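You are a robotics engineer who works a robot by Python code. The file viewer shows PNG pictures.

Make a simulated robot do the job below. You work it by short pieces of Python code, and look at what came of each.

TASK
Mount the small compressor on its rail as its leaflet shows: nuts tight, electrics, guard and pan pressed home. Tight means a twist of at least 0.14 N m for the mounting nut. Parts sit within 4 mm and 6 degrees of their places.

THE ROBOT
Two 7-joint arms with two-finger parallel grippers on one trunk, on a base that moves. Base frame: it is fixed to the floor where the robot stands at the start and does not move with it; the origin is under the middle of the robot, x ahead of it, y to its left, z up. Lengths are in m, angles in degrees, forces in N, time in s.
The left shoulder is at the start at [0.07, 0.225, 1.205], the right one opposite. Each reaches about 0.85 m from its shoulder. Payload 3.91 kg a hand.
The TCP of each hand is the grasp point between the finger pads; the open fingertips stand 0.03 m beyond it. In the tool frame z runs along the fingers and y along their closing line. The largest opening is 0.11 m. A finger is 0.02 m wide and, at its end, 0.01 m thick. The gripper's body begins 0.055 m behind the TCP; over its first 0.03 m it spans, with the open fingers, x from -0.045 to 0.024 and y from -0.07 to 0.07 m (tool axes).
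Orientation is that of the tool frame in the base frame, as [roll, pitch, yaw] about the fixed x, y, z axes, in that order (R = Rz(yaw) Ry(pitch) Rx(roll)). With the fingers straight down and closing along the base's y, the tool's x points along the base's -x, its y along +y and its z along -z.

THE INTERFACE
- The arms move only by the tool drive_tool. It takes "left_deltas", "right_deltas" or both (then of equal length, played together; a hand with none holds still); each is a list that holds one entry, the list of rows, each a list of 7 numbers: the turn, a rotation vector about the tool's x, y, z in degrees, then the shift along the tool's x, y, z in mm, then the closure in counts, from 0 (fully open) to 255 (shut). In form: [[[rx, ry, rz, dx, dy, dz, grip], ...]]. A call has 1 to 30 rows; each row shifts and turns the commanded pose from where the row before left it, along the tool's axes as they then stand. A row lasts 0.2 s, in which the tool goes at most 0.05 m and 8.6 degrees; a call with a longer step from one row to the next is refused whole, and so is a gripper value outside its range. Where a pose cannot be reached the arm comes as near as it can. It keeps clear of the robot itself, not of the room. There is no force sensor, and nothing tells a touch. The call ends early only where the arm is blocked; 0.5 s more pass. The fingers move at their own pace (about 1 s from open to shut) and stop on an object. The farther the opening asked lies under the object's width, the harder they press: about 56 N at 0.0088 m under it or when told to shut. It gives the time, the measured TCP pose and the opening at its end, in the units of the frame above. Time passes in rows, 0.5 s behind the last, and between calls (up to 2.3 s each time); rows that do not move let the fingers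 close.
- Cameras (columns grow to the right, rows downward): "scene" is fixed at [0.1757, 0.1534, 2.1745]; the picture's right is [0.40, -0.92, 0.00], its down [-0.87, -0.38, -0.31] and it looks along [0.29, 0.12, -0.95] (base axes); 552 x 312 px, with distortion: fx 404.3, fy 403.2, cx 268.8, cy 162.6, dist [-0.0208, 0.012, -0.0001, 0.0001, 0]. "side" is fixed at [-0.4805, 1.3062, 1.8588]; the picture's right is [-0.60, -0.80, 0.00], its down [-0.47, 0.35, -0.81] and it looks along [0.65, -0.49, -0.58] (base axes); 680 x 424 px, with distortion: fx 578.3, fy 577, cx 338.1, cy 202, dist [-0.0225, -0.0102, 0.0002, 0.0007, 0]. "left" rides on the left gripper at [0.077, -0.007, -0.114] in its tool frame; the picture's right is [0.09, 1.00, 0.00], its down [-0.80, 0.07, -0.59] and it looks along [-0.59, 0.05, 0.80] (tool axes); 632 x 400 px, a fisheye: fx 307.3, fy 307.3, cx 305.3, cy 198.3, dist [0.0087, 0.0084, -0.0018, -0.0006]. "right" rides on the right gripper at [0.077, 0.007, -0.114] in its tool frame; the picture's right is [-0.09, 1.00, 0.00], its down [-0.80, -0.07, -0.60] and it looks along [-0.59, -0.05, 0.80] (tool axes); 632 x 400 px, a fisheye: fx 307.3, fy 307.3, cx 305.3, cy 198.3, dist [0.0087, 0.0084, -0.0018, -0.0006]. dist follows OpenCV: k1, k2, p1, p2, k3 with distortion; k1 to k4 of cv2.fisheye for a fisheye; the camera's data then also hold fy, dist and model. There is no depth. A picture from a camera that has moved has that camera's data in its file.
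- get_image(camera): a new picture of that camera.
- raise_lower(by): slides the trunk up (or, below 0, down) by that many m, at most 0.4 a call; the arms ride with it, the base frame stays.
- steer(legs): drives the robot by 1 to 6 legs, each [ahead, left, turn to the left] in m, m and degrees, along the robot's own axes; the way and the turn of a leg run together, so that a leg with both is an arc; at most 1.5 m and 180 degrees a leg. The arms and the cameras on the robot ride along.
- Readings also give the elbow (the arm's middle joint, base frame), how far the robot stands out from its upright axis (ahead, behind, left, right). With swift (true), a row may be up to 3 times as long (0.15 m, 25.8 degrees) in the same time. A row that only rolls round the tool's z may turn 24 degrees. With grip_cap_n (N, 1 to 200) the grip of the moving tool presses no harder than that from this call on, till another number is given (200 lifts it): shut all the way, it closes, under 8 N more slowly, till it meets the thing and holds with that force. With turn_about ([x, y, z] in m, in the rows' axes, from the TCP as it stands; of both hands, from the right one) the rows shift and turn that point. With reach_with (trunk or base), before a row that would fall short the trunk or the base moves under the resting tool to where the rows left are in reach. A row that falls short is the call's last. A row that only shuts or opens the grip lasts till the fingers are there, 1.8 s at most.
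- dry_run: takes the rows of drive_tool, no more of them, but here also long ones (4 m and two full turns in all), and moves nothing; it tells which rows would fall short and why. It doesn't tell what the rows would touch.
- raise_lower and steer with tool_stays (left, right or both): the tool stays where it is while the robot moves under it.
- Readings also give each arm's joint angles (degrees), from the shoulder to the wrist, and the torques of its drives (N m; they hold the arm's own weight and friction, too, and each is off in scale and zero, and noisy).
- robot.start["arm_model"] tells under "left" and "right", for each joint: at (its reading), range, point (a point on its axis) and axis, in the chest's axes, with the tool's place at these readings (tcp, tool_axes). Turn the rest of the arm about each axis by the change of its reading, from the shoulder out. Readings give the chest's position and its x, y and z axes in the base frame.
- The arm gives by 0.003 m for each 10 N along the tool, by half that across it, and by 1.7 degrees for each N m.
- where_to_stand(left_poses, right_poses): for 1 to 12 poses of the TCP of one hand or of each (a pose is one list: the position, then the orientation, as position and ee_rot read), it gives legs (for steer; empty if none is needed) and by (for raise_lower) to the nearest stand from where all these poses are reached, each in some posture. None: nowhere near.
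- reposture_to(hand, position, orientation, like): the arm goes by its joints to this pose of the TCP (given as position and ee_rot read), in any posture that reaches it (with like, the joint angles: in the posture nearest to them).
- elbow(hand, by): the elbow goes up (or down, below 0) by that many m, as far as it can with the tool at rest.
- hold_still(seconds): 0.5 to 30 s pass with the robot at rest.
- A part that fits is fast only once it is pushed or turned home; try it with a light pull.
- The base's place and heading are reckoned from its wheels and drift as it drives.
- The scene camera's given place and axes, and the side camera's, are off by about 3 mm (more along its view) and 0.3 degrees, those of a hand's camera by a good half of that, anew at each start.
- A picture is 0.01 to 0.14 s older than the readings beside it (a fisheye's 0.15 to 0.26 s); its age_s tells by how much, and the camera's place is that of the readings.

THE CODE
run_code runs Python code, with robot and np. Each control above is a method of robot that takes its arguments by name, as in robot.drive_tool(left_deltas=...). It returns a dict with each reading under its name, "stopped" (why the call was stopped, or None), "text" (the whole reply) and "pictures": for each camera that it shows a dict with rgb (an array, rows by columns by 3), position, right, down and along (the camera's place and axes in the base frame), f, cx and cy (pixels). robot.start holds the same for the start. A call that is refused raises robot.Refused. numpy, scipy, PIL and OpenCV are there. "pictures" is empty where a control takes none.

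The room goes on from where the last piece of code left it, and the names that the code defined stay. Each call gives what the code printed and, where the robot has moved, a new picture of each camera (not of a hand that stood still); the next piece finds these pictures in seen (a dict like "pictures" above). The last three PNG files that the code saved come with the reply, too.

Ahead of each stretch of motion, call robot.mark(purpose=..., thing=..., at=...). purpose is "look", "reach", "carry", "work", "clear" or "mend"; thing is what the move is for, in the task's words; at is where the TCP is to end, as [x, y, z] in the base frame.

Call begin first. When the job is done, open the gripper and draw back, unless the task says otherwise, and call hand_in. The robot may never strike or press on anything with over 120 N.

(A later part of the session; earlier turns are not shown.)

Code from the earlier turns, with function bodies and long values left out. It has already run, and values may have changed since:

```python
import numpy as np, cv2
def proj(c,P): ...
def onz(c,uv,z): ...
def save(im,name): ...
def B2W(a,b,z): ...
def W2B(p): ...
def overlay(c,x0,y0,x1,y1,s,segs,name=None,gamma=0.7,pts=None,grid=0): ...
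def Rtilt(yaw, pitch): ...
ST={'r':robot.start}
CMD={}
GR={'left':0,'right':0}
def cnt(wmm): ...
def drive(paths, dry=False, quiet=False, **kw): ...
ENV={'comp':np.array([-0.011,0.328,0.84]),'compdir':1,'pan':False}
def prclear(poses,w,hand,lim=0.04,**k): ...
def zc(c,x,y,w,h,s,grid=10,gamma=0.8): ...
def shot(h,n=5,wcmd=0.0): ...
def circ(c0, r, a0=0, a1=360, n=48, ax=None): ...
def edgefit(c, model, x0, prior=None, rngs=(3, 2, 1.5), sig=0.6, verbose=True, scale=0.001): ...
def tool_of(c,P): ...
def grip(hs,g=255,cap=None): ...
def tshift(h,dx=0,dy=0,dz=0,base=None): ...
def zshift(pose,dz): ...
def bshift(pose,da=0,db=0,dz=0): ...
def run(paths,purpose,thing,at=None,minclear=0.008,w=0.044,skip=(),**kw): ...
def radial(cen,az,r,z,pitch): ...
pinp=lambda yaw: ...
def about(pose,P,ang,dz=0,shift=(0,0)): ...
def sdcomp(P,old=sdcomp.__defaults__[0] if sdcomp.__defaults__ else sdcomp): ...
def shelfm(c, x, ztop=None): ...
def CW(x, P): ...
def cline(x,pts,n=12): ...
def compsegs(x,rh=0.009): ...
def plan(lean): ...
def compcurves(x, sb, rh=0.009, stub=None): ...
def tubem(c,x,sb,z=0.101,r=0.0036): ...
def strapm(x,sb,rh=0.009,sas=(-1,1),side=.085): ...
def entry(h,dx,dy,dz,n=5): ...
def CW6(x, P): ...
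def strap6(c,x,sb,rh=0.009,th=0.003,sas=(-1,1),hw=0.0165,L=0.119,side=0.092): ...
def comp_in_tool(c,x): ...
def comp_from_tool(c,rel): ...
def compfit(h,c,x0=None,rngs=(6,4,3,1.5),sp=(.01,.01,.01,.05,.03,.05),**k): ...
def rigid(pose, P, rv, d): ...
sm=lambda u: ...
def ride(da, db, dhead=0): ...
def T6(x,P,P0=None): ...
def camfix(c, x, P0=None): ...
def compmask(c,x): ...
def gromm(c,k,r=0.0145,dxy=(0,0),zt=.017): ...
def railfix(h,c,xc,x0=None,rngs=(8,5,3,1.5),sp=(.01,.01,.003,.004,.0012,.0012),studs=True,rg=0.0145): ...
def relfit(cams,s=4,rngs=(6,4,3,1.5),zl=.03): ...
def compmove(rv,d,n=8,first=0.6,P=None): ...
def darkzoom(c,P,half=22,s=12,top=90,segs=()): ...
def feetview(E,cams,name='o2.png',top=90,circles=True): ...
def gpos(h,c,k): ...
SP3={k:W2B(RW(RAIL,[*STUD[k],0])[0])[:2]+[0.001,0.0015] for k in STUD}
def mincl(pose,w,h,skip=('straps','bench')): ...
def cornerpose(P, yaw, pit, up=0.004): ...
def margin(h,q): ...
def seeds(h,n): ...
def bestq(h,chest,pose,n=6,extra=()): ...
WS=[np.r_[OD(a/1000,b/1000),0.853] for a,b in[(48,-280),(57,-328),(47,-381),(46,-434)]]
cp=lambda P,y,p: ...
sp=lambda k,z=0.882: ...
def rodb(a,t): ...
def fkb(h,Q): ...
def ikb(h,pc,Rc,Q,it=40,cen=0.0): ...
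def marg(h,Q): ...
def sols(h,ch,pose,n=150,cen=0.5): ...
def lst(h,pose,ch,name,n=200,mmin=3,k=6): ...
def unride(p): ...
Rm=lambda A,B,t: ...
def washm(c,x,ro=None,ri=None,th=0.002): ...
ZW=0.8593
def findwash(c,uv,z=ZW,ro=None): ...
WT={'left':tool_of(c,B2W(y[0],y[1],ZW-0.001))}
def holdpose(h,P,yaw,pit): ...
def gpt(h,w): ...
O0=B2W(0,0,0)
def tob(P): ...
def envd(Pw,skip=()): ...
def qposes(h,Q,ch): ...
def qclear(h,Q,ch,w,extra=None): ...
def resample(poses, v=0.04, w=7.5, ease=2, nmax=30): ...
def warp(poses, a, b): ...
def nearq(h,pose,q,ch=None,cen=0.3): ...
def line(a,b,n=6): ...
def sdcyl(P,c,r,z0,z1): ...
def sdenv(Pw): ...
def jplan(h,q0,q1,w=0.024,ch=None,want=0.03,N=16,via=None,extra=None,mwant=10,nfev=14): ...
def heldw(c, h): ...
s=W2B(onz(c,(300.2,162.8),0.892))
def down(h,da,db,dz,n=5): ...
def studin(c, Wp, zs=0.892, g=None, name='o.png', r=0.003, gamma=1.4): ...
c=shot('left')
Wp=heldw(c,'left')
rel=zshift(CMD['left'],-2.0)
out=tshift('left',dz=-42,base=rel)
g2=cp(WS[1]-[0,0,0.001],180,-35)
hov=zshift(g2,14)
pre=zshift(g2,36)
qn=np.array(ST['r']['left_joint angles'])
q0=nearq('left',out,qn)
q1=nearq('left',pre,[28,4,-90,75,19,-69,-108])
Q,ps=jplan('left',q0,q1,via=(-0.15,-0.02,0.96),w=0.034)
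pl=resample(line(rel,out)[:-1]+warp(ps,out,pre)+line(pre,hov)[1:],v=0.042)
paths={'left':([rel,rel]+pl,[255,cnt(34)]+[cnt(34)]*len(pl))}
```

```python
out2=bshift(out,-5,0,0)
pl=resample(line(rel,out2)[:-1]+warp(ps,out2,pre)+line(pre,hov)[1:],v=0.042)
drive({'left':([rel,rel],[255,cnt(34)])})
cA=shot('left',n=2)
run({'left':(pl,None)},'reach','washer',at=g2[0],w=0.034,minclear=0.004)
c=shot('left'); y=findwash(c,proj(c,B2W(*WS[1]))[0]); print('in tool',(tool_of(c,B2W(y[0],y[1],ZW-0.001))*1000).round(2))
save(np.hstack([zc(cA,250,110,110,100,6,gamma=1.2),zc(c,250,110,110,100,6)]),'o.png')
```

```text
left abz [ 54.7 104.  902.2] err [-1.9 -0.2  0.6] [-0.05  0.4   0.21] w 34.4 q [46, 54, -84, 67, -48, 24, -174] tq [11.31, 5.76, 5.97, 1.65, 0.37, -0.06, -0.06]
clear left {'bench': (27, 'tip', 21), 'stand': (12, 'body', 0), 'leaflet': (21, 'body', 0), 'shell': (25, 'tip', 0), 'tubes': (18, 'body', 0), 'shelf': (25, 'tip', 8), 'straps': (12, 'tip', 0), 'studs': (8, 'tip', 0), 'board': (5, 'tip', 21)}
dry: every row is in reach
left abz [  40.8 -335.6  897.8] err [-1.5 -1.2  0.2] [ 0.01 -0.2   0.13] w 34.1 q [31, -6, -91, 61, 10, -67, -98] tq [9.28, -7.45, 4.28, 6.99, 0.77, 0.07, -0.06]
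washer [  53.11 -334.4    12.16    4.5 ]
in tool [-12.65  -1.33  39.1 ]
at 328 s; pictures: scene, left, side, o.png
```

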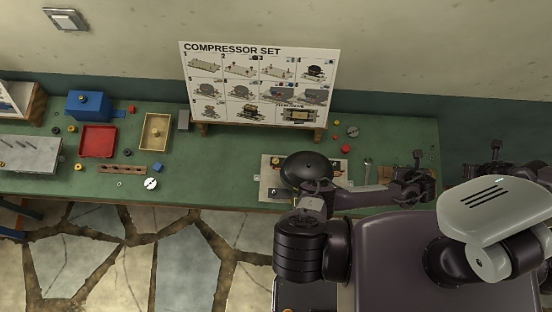

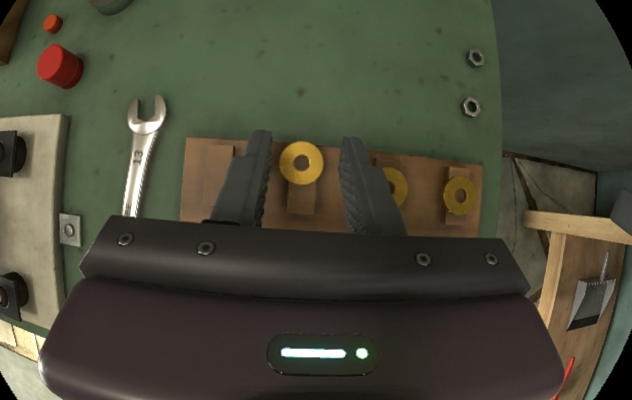

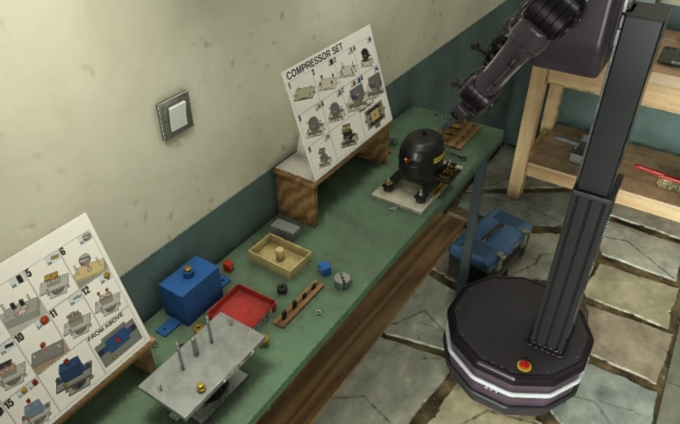

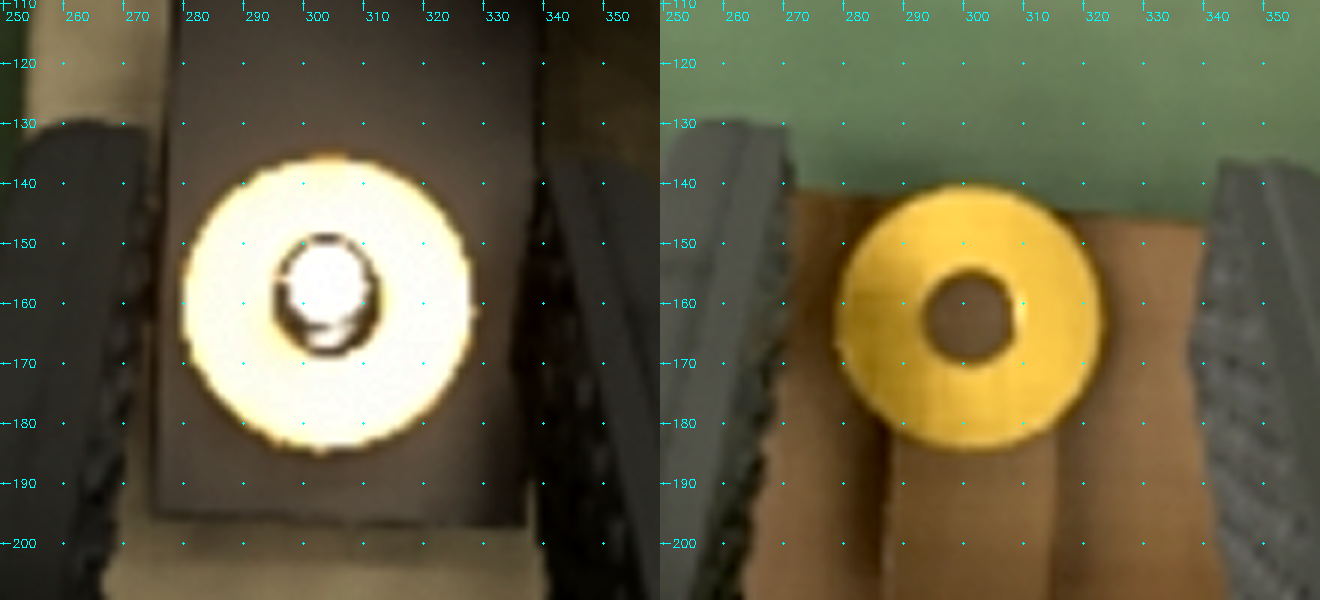

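```python
def pickw(h,c,y,pit,cap=14):
    t=tool_of(c,B2W(y[0],y[1],ZW-0.001)); g=cp([0,0,0],0,pit); aim=g[1].T@(B2W(0,0,0.0008)-g[0])
    d=tob(O0+c['tool'][1]@(t-aim))*1000; print('move',d.round(2))
    drive({h:(down(h,*d,n=4),None)}); grip([h],255,cap=cap)
    c=shot(h); yy=findwash(c,proj(c,B2W(y[0],y[1],ZW))[0]); WT[h]=tool_of(c,B2W(yy[0],yy[1],ZW-0.001)); print('in tool',(WT[h]*1000).round(2)); save(zc(c,250,110,110,100,6),'o.png')
pickw('left',c,y,-35)
ENV['nostud']='FL'
tg=holdpose('left',np.r_[SP3['FL']+[-0.0005,-0.001],0.892+0.014],160,-35); up=zshift(CMD['left'],28); pre=bshift(tg,-4,0,14)
qn=np.array(ST['r']['left_joint angles']); q0=nearq('left',up,qn,cen=0); q1=nearq('left',pre,[40,70,-110,112,0,-29,-103]); print(q1.round())
Q,ps=jplan('left',q0,q1,via=(-0.13,-0.10,0.95))
pl=resample(line(CMD['left'],up)[:-1]+warp(ps,up,pre)+line(pre,tg)[1:],v=0.042); print(len(pl)); print([ (W2B(p[0])*1000).round().astype(int).tolist() for p in pl])
hovR=zshift(cp(WS[3]-[0,0,0.001],180,-30),14); pr=resample(line(CMD['right'],zshift(hovR,22))+line(zshift(hovR,22),hovR)[1:],v=0.025); print(len(pr))
pr=[CMD['right']]*(len(pl)-len(pr))+pr
prclear(pl,0.024,'left'); prclear(pr,0.038,'right')
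paths={'right':(pr,[GR['right']]*(len(pl)-4)+[cnt(34)]*4),'left':(pl,None)}; r=drive(paths,dry=True)
```

```text
move [  1.54   1.35 -13.78]
left abz [  43.  -333.7  883.3] err [-0.9 -0.6 -0.5] [-0.05 -0.2   0.21] w 34.1 q [30, -7, -92, 58, 10, -64, -97] tq [9.58, -7.61, 4.27, 6.6, 0.76, 0.01, -0.06]
left abz [  43.  -333.7  883.4] err [-0.9 -0.6 -0.4] [-0.13  0.3   0.05] w 24.3 q [31, -7, -92, 58, 10, -64, -97] tq [9.15, -7.67, 4.2, 6.43, 0.85, 0.01, -0.02]
washer [  52.88 -333.59   12.27    4.61]
in tool [-6.48 -0.02 26.63]
[  14.   81.  -85.  118.   16.  -24. -117.]
plan cost 1.15 clear mid 27 mm, margin 13, length 517 mm
16
[[44, -333, 897], [41, -326, 917], [23, -296, 933], [2, -263, 944], [-19, -230, 953], [-40, -197, 963], [-60, -164, 971], [-80, -129, 979], [-99, -94, 984], [-114, -57, 986], [-124, -18, 984], [-126, 22, 977], [-116, 59, 966], [-90, 87, 953], [-68, 97, 944], [-64, 97, 932]]
8
clear left {'bench': (27, 'tip', 0), 'shell': (15, 'tip', 15), 'tubes': (38, 'body', 5), 'shelf': (26, 'tip', 12), 'straps': (31, 'tip', 15), 'board': (5, 'tip', 0)}
clear right {'bench': (27, 'tip', 15), 'board': (5, 'tip', 15)}
dry: every row is in reach
at 331 s; pictures: scene, left, side, o.png
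```

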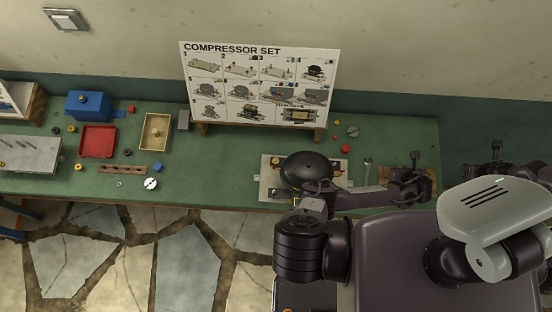

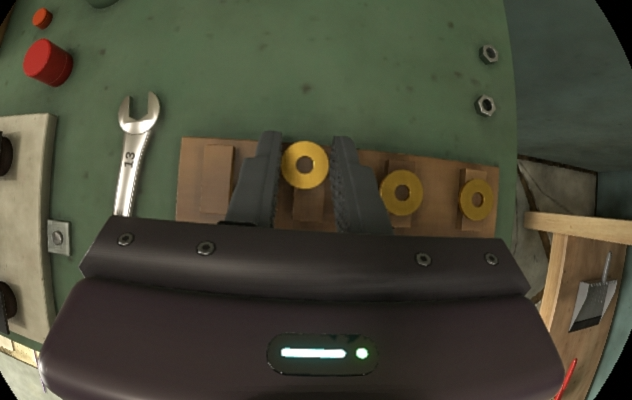

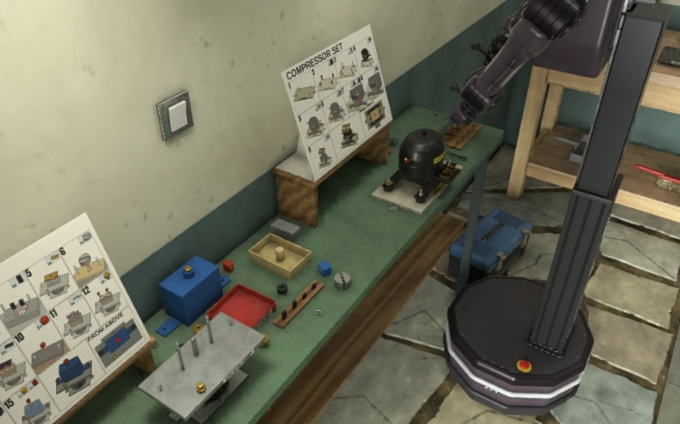

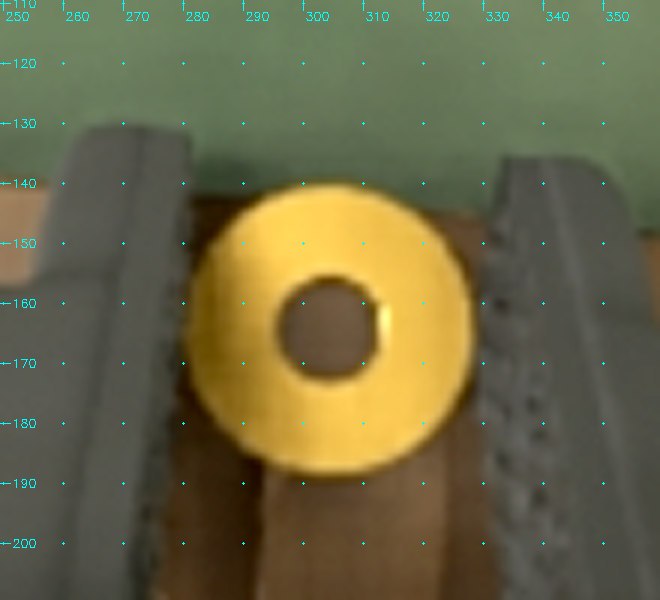

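```python
robot.mark(purpose='carry',thing='washer',at=holdpose('left',np.r_[SP3['FL'],0.877],160,-35)[0].round(4).tolist())
drive(paths)
c=shot('left'); Wp=heldw(c,'left'); d=studin(c,Wp,g=SP3['FL']+[-0.0005,-0.001])
```

```text
right abz [  34.2 -436.   897.7] err [ 1.2 -0.2 -0.6] [-0.23  0.1  -0.29] w 34.4 q [62, 55, -125, 102, -2, -41, -70] tq [11.78, 3.36, 7.32, 3.7, 0.87, -0.12, 0.05]
left abz [-66.2  96.2 931.3] err [-1.8 -0.7 -0.2] [-0.18  0.   -0.03] w 24.3 q [25, 78, -98, 115, 18, -24, -116] tq [3.6, 8.26, 3.61, 4.77, 1.08, 0.1, -0.1]
held [-57.03  93.22  12.33   4.37] z 907.0 was [-56.97  93.27]
  fit rms px 0.48 used [12]
stud [-54.66  93.1 ] delta [  2.38  -0.12 -13.99]
at 336 s; pictures: scene, right, left, side, o.png
```

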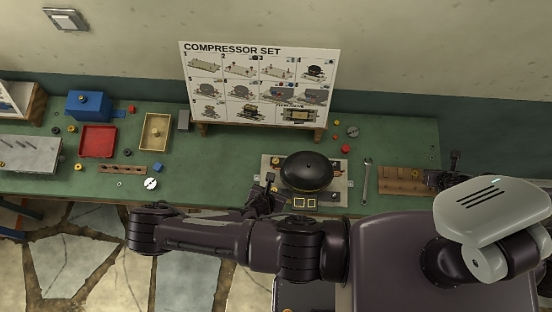

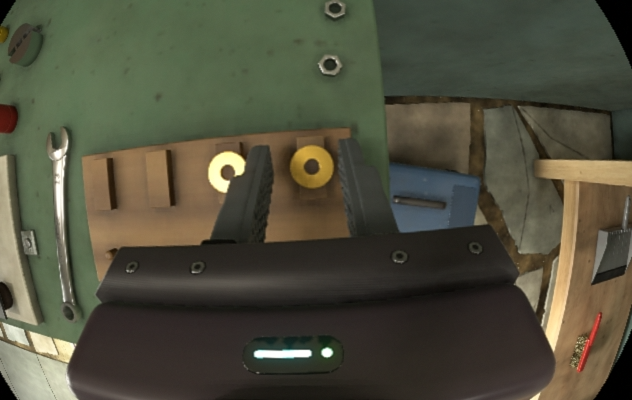

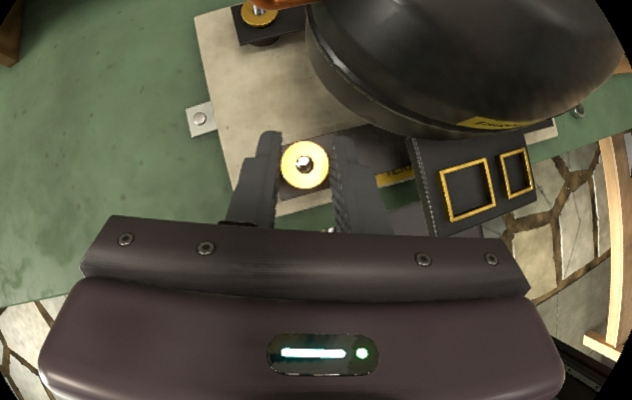

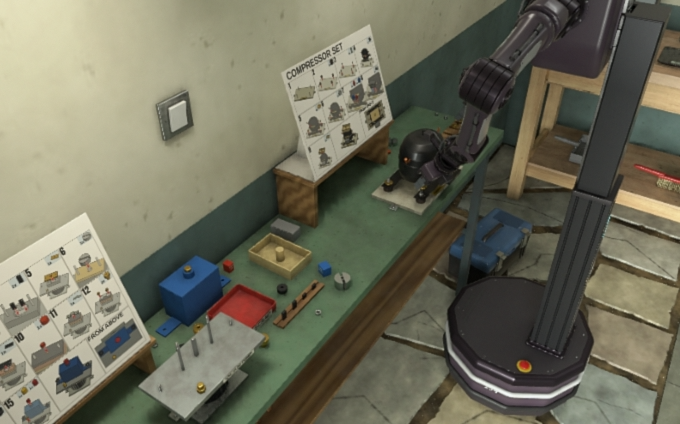

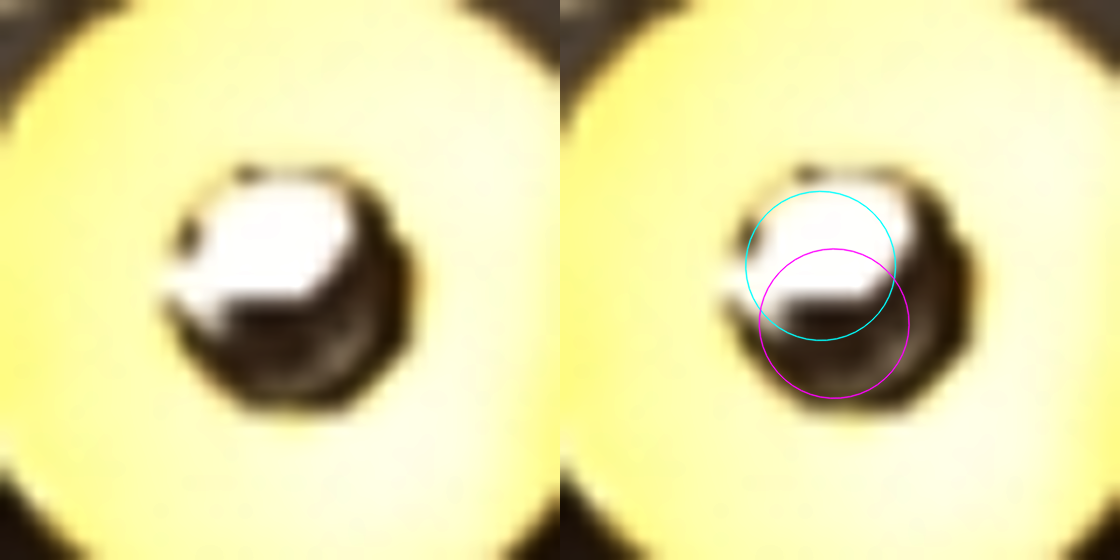

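```python
def zpix(c,Wp,X,Y,s=14):
    u,v=proj(c,B2W(*Wp))[0]; return (int(u)-20+(X+.5)/s-.5,int(v)-20+(Y+.5)/s-.5)
s=W2B(onz(c,zpix(c,Wp,281,224),0.892)); d=(s-Wp)*1000; print(s*1000,d)
cr=shot('right'); y=findwash(cr,proj(cr,B2W(*WS[3]))[0])
def pickd(c,y,pit):
    t=tool_of(c,B2W(y[0],y[1],ZW-0.001)); g=cp([0,0,0],0,pit); aim=g[1].T@(B2W(0,0,0.0008)-g[0]); return tob(O0+c['tool'][1]@(t-aim))*1000
dr=pickd(cr,y,-30); print(dr)
drive({'left':(down('left',d[0]*0.85,d[1]*0.85,d[2]+3.5),None),'right':(down('right',*dr),None)})
c=shot('left'); Wp=heldw(c,'left'); d=studin(c,Wp,g=s[:2])
```

```text
[-53.28585563  91.83613828 892.        ] [  3.7477739   -1.38650338 -13.99463957]
washer [  41.81 -436.06   13.45    4.18]
[ -0.7903512    0.18960894 -13.60971932]
left abz [-61.3  95.1 921.4] err [-0.  -0.6  0.4] [-0.18  0.   -0.03] w 24.3 q [25, 76, -98, 113, 18, -24, -115] tq [3.59, 8.72, 3.5, 4.47, 0.82, 0.0, -0.05]
right abz [  32.6 -435.3  884.6] err [ 0.4  0.4 -0.1] [-0.23  0.1  -0.29] w 34.4 q [60, 54, -125, 99, 0, -40, -70] tq [11.05, 2.27, 6.71, 3.62, 0.84, -0.08, 0.06]
held [-52.43  91.44  12.31   4.62] z 896.9 was [-52.46  91.41]
  fit rms px 0.42 used [20]
stud [-52.73  93.31] delta [-0.3   1.87 -3.87]
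at 337 s; pictures: scene, right, left, side, o.png
```

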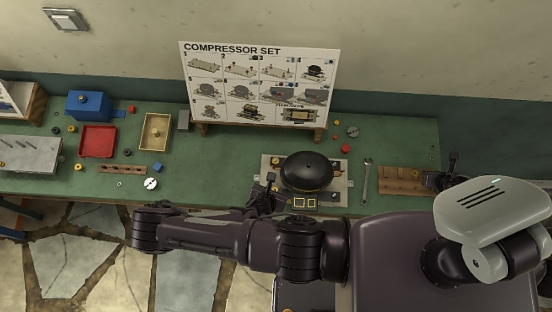

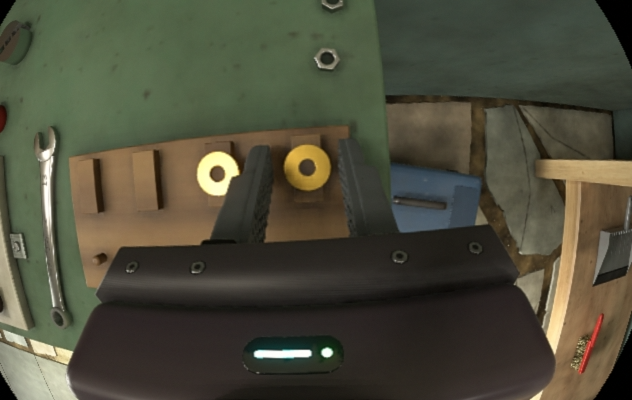

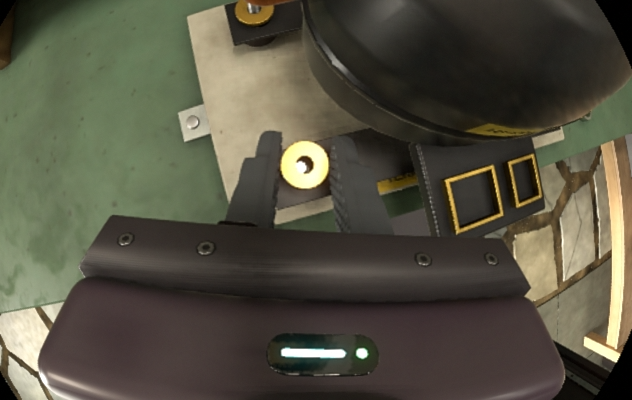

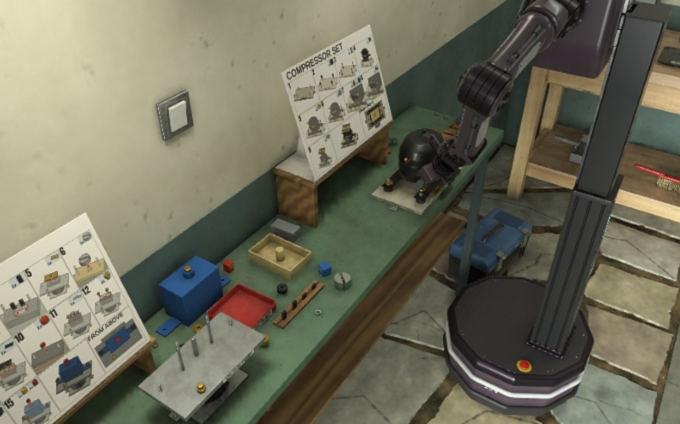

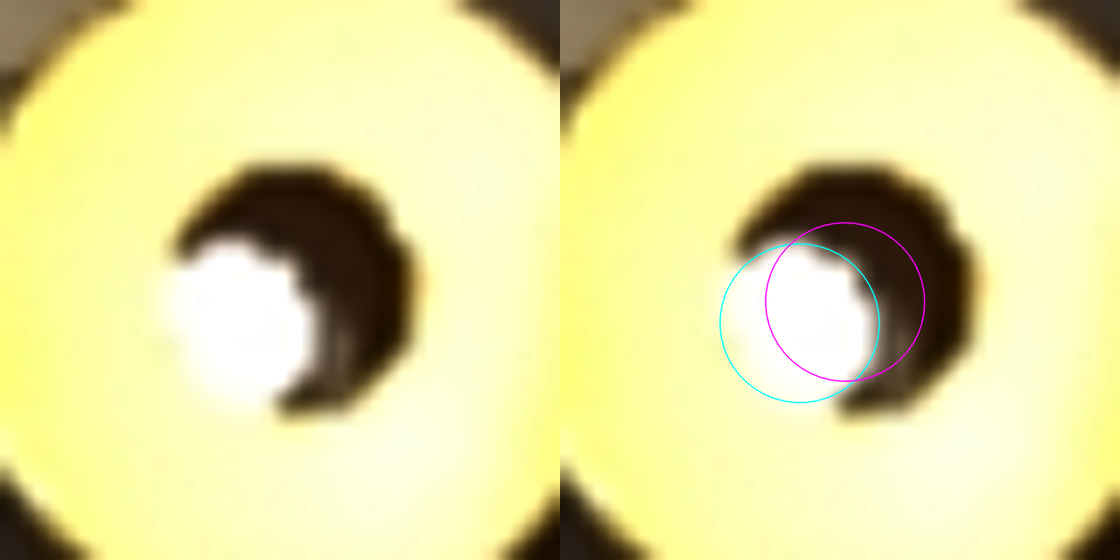

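```python
drive({'left':([bshift(CMD['left'],-0.2,1.1,-0.7),bshift(CMD['left'],-0.3,1.7,-1.6)],None),'right':([CMD['right']]*2,255)},grip_cap_n=14)
c=shot('left'); Wp=heldw(c,'left'); d=studin(c,Wp)
cr=shot('right'); yy=findwash(cr,proj(cr,B2W(*WS[3]))[0]); WT['right']=tool_of(cr,B2W(yy[0],yy[1],ZW-0.001)); print(WT['right']*1000); save(zc(cr,250,110,110,100,6),'o2.png')
```

```text
left abz [-61.7  96.4 921.1] err [-0.1 -1.   1.7] [-0.22  0.1  -0.11] w 24.3 q [24, 76, -98, 113, 18, -24, -115] tq [3.34, 8.65, 2.76, 3.09, 0.51, -0.41, -0.04]
right abz [  32.6 -435.8  884.3] err [ 0.4 -0.1 -0.4] [-0.23  0.   -0.12] w 24.4 q [60, 54, -125, 99, -1, -40, -70] tq [12.51, 3.22, 7.3, 3.66, 0.74, -0.04, 0.13]
held [-53.    92.21  12.31   4.56] z 896.4 was [-53.09  92.34]
  fit rms px 0.54 used [18]
stud [-53.29  94.06] delta [-0.29  1.85 -3.43]
washer [  41.82 -436.06   12.34    4.52]
[-4.02497211 -0.28416102 28.08108335]
at 338 s; pictures: scene, right, side, o.png, o2.png
```

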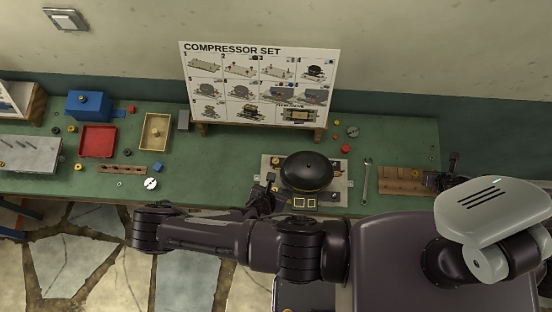

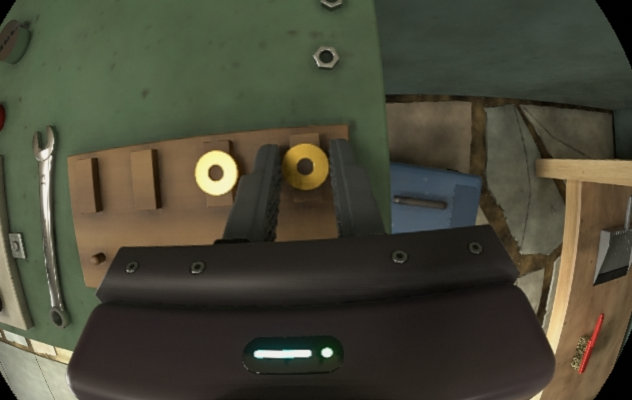

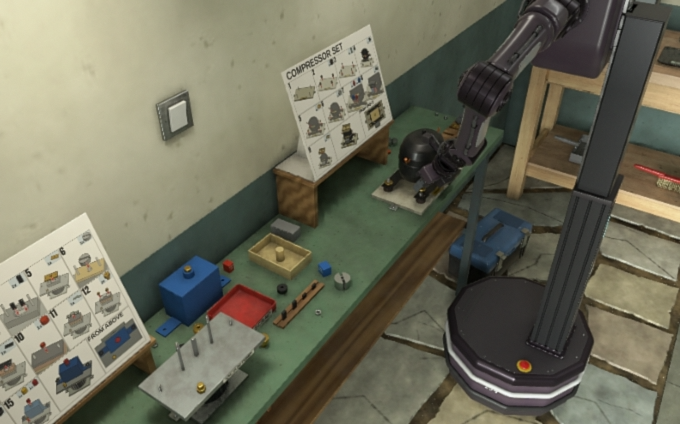

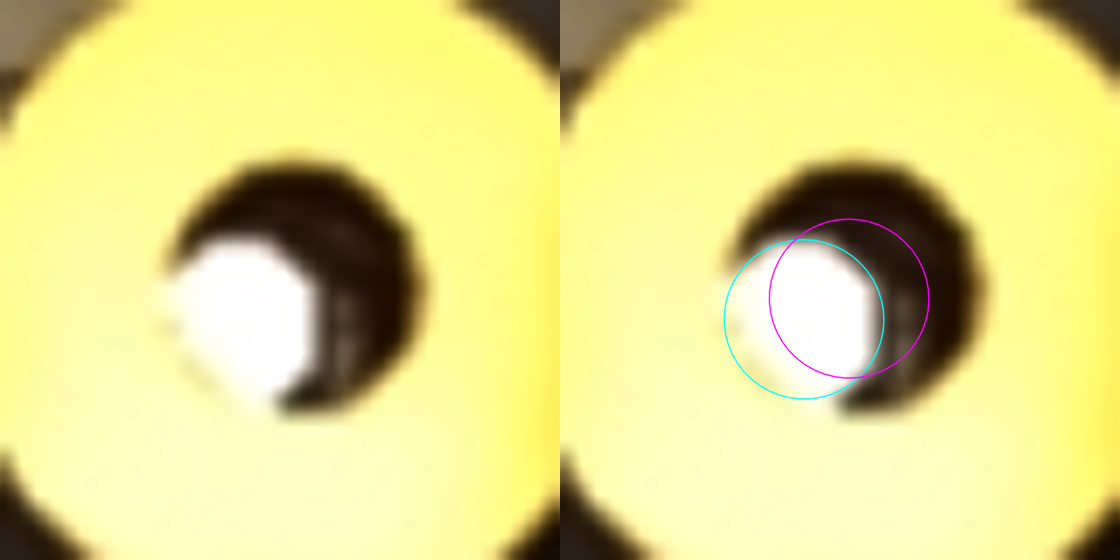

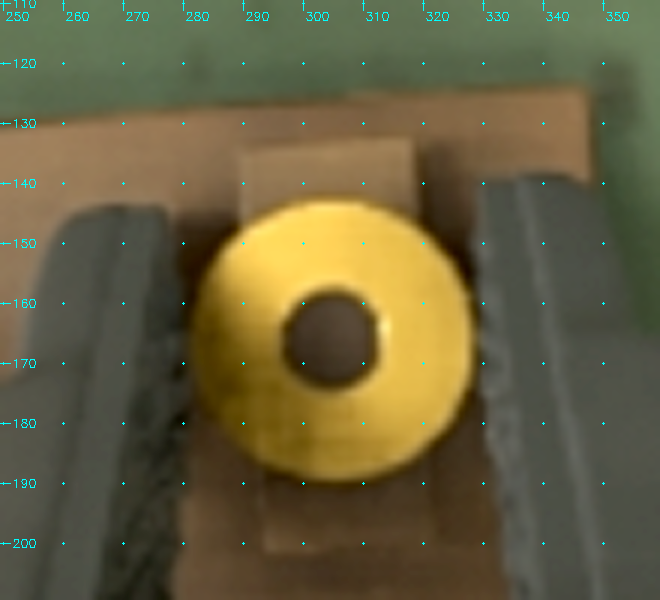

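```python
drive({'left':([bshift(CMD['left'],0,0,2),bshift(CMD['left'],0,0.2,3.2)],None)})
c=shot('left'); Wp=heldw(c,'left'); d=studin(c,Wp)
```

```text
left abz [-63.2  97.7 921.7] err [-1.7  0.1 -0.9] [-0.18  0.   -0.03] w 24.3 q [25, 77, -98, 113, 18, -24, -115] tq [4.41, 7.73, 3.61, 4.99, 0.99, 0.07, -0.06]
held [-53.35  94.13  12.32   3.22] z 897.7 was [-53.44  94.18]
  fit rms px 0.54 used [19]
stud [-52.92  93.64] delta [ 0.43 -0.49 -4.7 ]
at 339 s; pictures: scene, side, o.png
```

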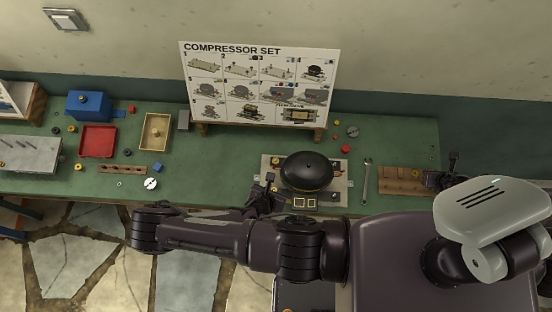

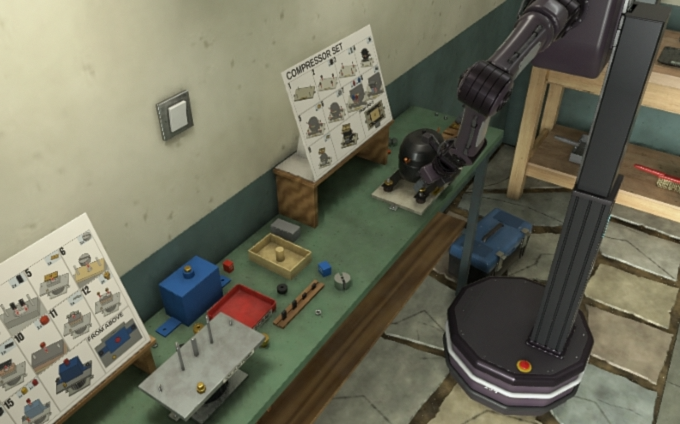

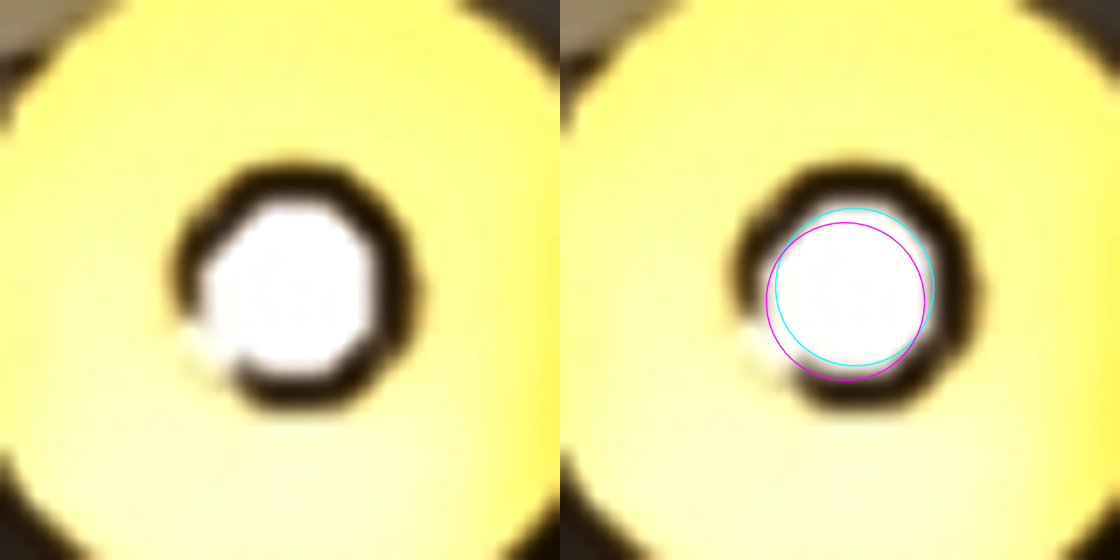

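```python
ps=[bshift(CMD['left'],-0.3,0.3,-1.5),bshift(CMD['left'],-0.5,0.4,-3.5),bshift(CMD['left'],-0.5,0.4,-6.5),bshift(CMD['left'],-0.5,0.4,-10.5),bshift(CMD['left'],-0.5,0.4,-15),bshift(CMD['left'],-0.5,0.4,-18)]
drive({'left':(ps,None)})
c=shot('left'); Wp=heldw(c,'left'); save(zc(c,250,110,110,100,8,gamma=1.2),'o.png')
ENV['nostud']='BR'
tg=holdpose('right',np.r_[SP3['BR']+[-0.0005,-0.0005],0.892+0.016],-76,-30); up=zshift(CMD['right'],28); pre=bshift(tg,0,-5,14)
qn=np.array(ST['r']['right_joint angles']); q0=nearq('right',up,qn,cen=0); q1=nearq('right',pre,[64,11,-113,67,-34,8,-136]); print(q1.round())
Q,ps=jplan('right',q0,q1)
pr=resample(line(CMD['right'],up)[:-1]+warp(ps,up,pre)+line(pre,tg)[1:],v=0.04); print(len(pr)); print([ (W2B(p[0])*1000).round().astype(int).tolist() for p in pr])
prclear(pr,0.024,'right'); r=drive({'right':(pr,None)},dry=True)
```

```text
left abz [-62.2  97.7 905.3] err [-0.1 -0.3  0.7] [-0.12  0.   -0.11] w 24.3 q [24, 74, -98, 110, 19, -23, -115] tq [3.86, 8.1, 3.82, 4.56, 0.99, 0.19, -0.01]
held [-53.63  94.7   12.29   4.6 ] z 881.0 was [-53.74  94.79]
[  68.   14. -110.   73.  -39.    8. -136.]
plan cost 0.59 clear mid 37 mm, margin 22, length 323 mm
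18
[[32, -436, 897], [33, -429, 916], [38, -405, 925], [42, -384, 931], [46, -364, 934], [50, -346, 936], [54, -328, 937], [58, -309, 936], [62, -290, 936], [65, -270, 935], [68, -248, 935], [69, -225, 935], [69, -202, 936], [67, -178, 938], [64, -155, 941], [59, -133, 946], [57, -121, 946], [57, -117, 934]]
clear right {'bench': (26, 'tip', 0), 'shell': (17, 'tip', 17), 'tubes': (14, 'body', 17), 'straps': (33, 'tip', 17), 'board': (4, 'tip', 0)}
dry: every row is in reach
at 341 s; pictures: scene, left, side, o.png
```

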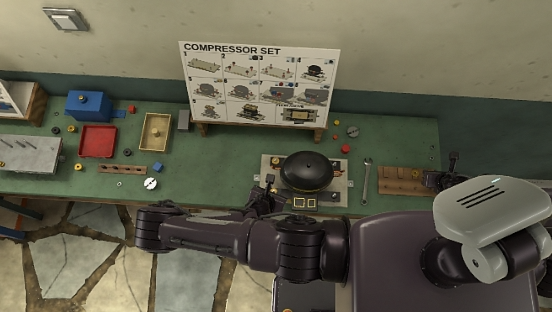

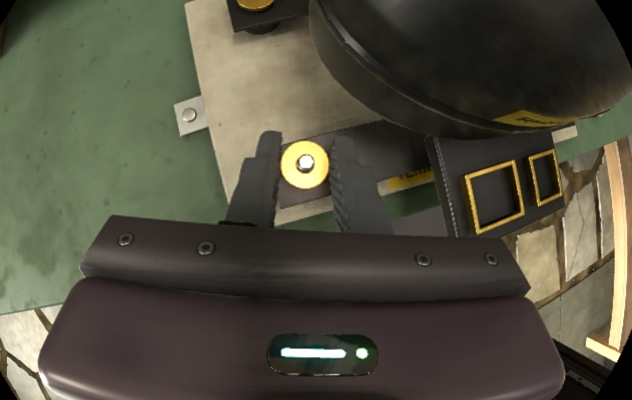

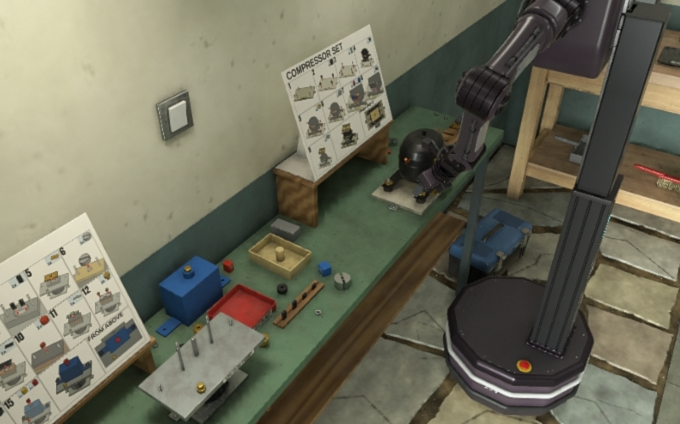

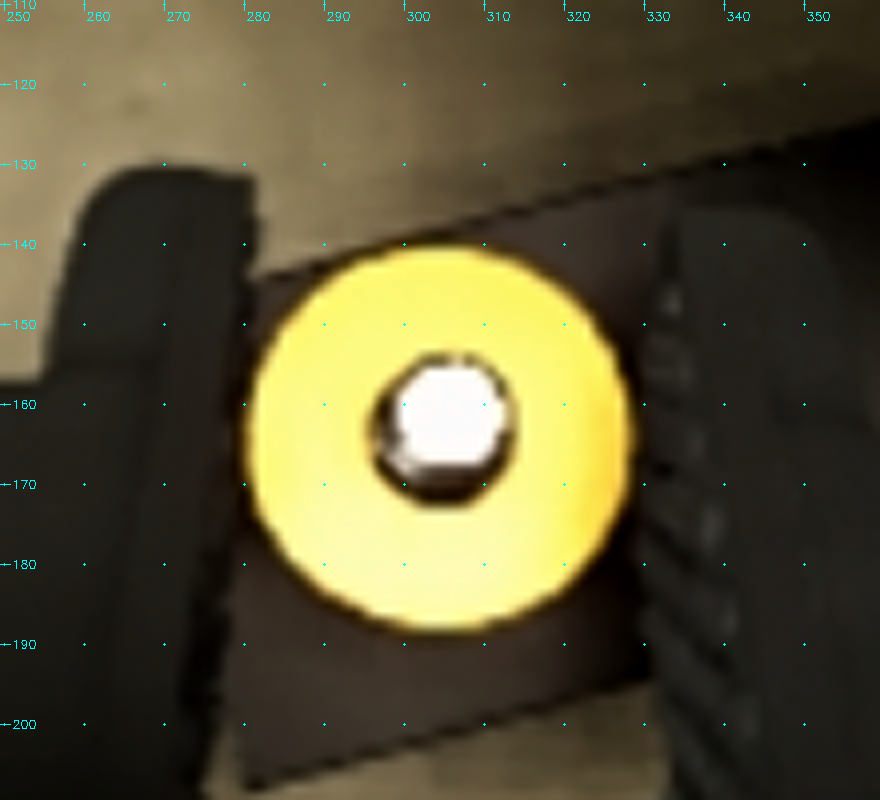

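```python
drive({'left':([zshift(CMD['left'],-0.8)]*2,[255,cnt(32)])})
a=tshift('left',dz=-35); b=(B2W(-0.095,0.125,0.985),Rtilt(170,-35)); pl=resample(line(CMD['left'],a)+line(a,b)[1:],v=0.02); pl+= [pl[-1]]*(len(pr)-len(pl))
ENV['nostud']='BR'; prclear(pl,0.032,'left')
paths={'left':(pl,None),'right':(pr,None)}; r=drive(paths,dry=True)
robot.mark(purpose='carry',thing='washer',at=holdpose('right',np.r_[SP3['BR'],0.877],-76,-30)[0].round(4).tolist())
drive(paths)
c=shot('right'); Wp=heldw(c,'right'); d=studin(c,Wp,g=SP3['BR']+[-0.0005,-0.0005])
```

```text
left abz [-63.3  97.8 904.1] err [-1.3 -0.2  0.3] [-0.22  0.   -0.11] w 32.0 q [24, 74, -98, 109, 19, -23, -115] tq [4.34, 7.96, 3.72, 4.74, 0.96, 0.1, -0.05]
clear left {'bench': (39, 'tip', 0), 'shell': (22, 'tip', 0), 'shelf': (32, 'finger', 0), 'straps': (8, 'tip', 0), 'studs': (7, 'tip', 0), 'plate': (28, 'tip', 0)}
dry: every row is in reach
left abz [-95.4 124.  984.4] err [-0.4 -1.  -0.6] [-0.38 -0.1  -0.03] w 32.0 q [21, 90, -98, 128, 25, -29, -113] tq [2.65, 9.12, 3.19, 4.65, 1.02, 0.23, -0.03]
right abz [  56.7 -116.8  933.3] err [ 0.2  0.1 -1. ] [-0.13 -0.2   0.05] w 24.3 q [76, 9, -128, 74, -24, 14, -123] tq [19.28, -0.71, 9.55, 1.05, 0.92, 0.2, 0.05]
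held [  53.76 -106.89   12.3     4.52] z 908.4 was [  53.66 -107.02]
  fit rms px 0.22 used [20]
stud [  54.17 -106.35] delta [  0.4    0.54 -15.44]
at 346 s; pictures: scene, right, left, side, o.png
```

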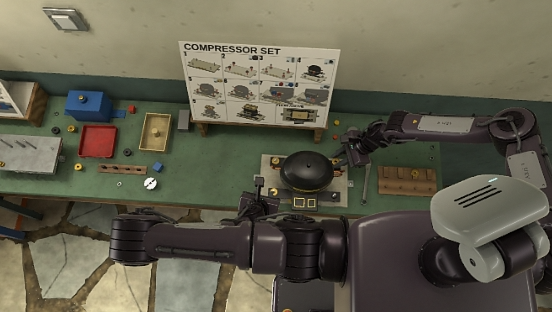

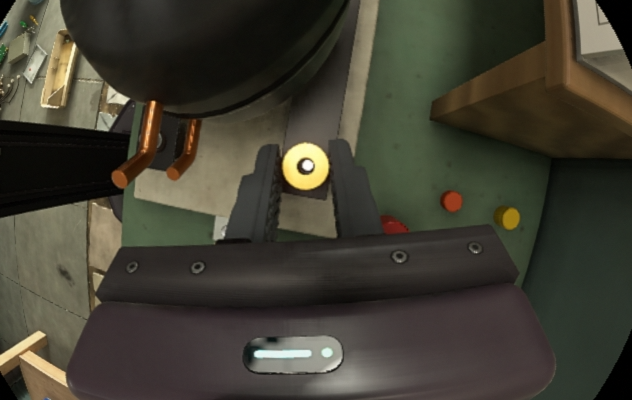

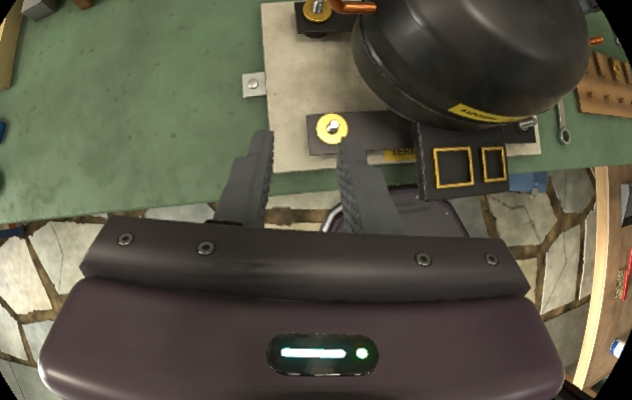

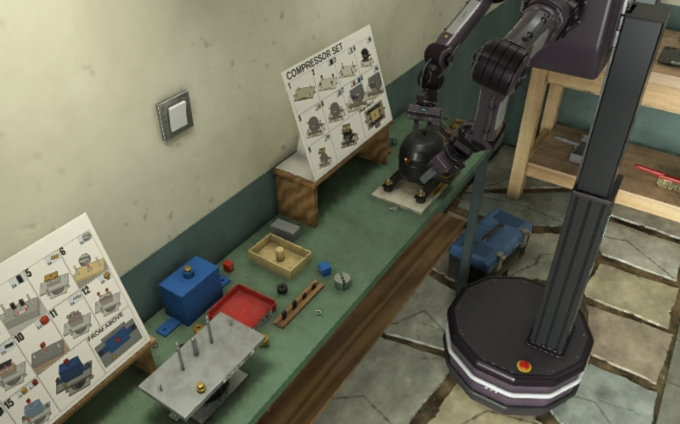

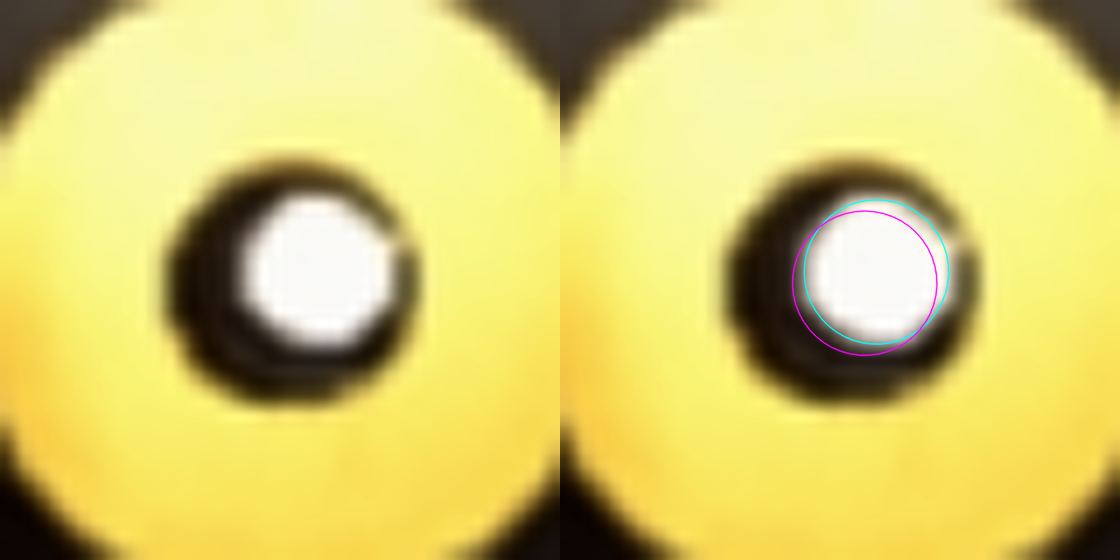

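```python
drive({'right':(down('right',0.3,0.4,-10.5,n=4),None)})
c=shot('right'); Wp=heldw(c,'right'); d=studin(c,Wp)
def enter(h,d,dz,k=0.85):
    a,b=d[0]*k,d[1]*k; z=np.array([1.2,3.2,6,10,15,19,22,24]); z=list(z[z<-dz-1.5])+[-dz]
    return [bshift(CMD[h],a*min(1,(i+1)*0.65),b*min(1,(i+1)*0.65),-zz) for i,zz in enumerate(z)]
if np.hypot(d[0],d[1])<1.0:
    drive({'right':(enter('right',d,(0.8778-Wp[2])*1000),None)})
    c=shot('right'); Wp=heldw(c,'right'); save(zc(c,250,110,110,100,8,gamma=1.2),'o2.png')
```

```text
right abz [  58.1 -117.7  922.1] err [ 1.3 -1.2 -1.7] [-0.13 -0.1   0.05] w 24.3 q [73, 9, -125, 71, -26, 14, -126] tq [18.41, -1.35, 9.34, 0.96, 0.8, 0.32, 0.05]
held [  55.26 -107.05   12.32    3.26] z 897.0 was [  55.07 -107.16]
  fit rms px 0.31 used [20]
stud [  55.51 -107.46] delta [ 0.25 -0.41 -4.  ]
right abz [  57.4 -115.8  904.9] err [ 0.4  1.1 -0.7] [-0.13 -0.1   0.05] w 24.3 q [71, 7, -126, 67, -24, 15, -127] tq [18.65, -0.83, 8.7, 1.16, 0.82, 0.12, 0.02]
held [  54.54 -106.36   12.33    4.54] z 880.0 was [  54.38 -106.56]
at 348 s; pictures: scene, right, side, o.png, o2.png
```

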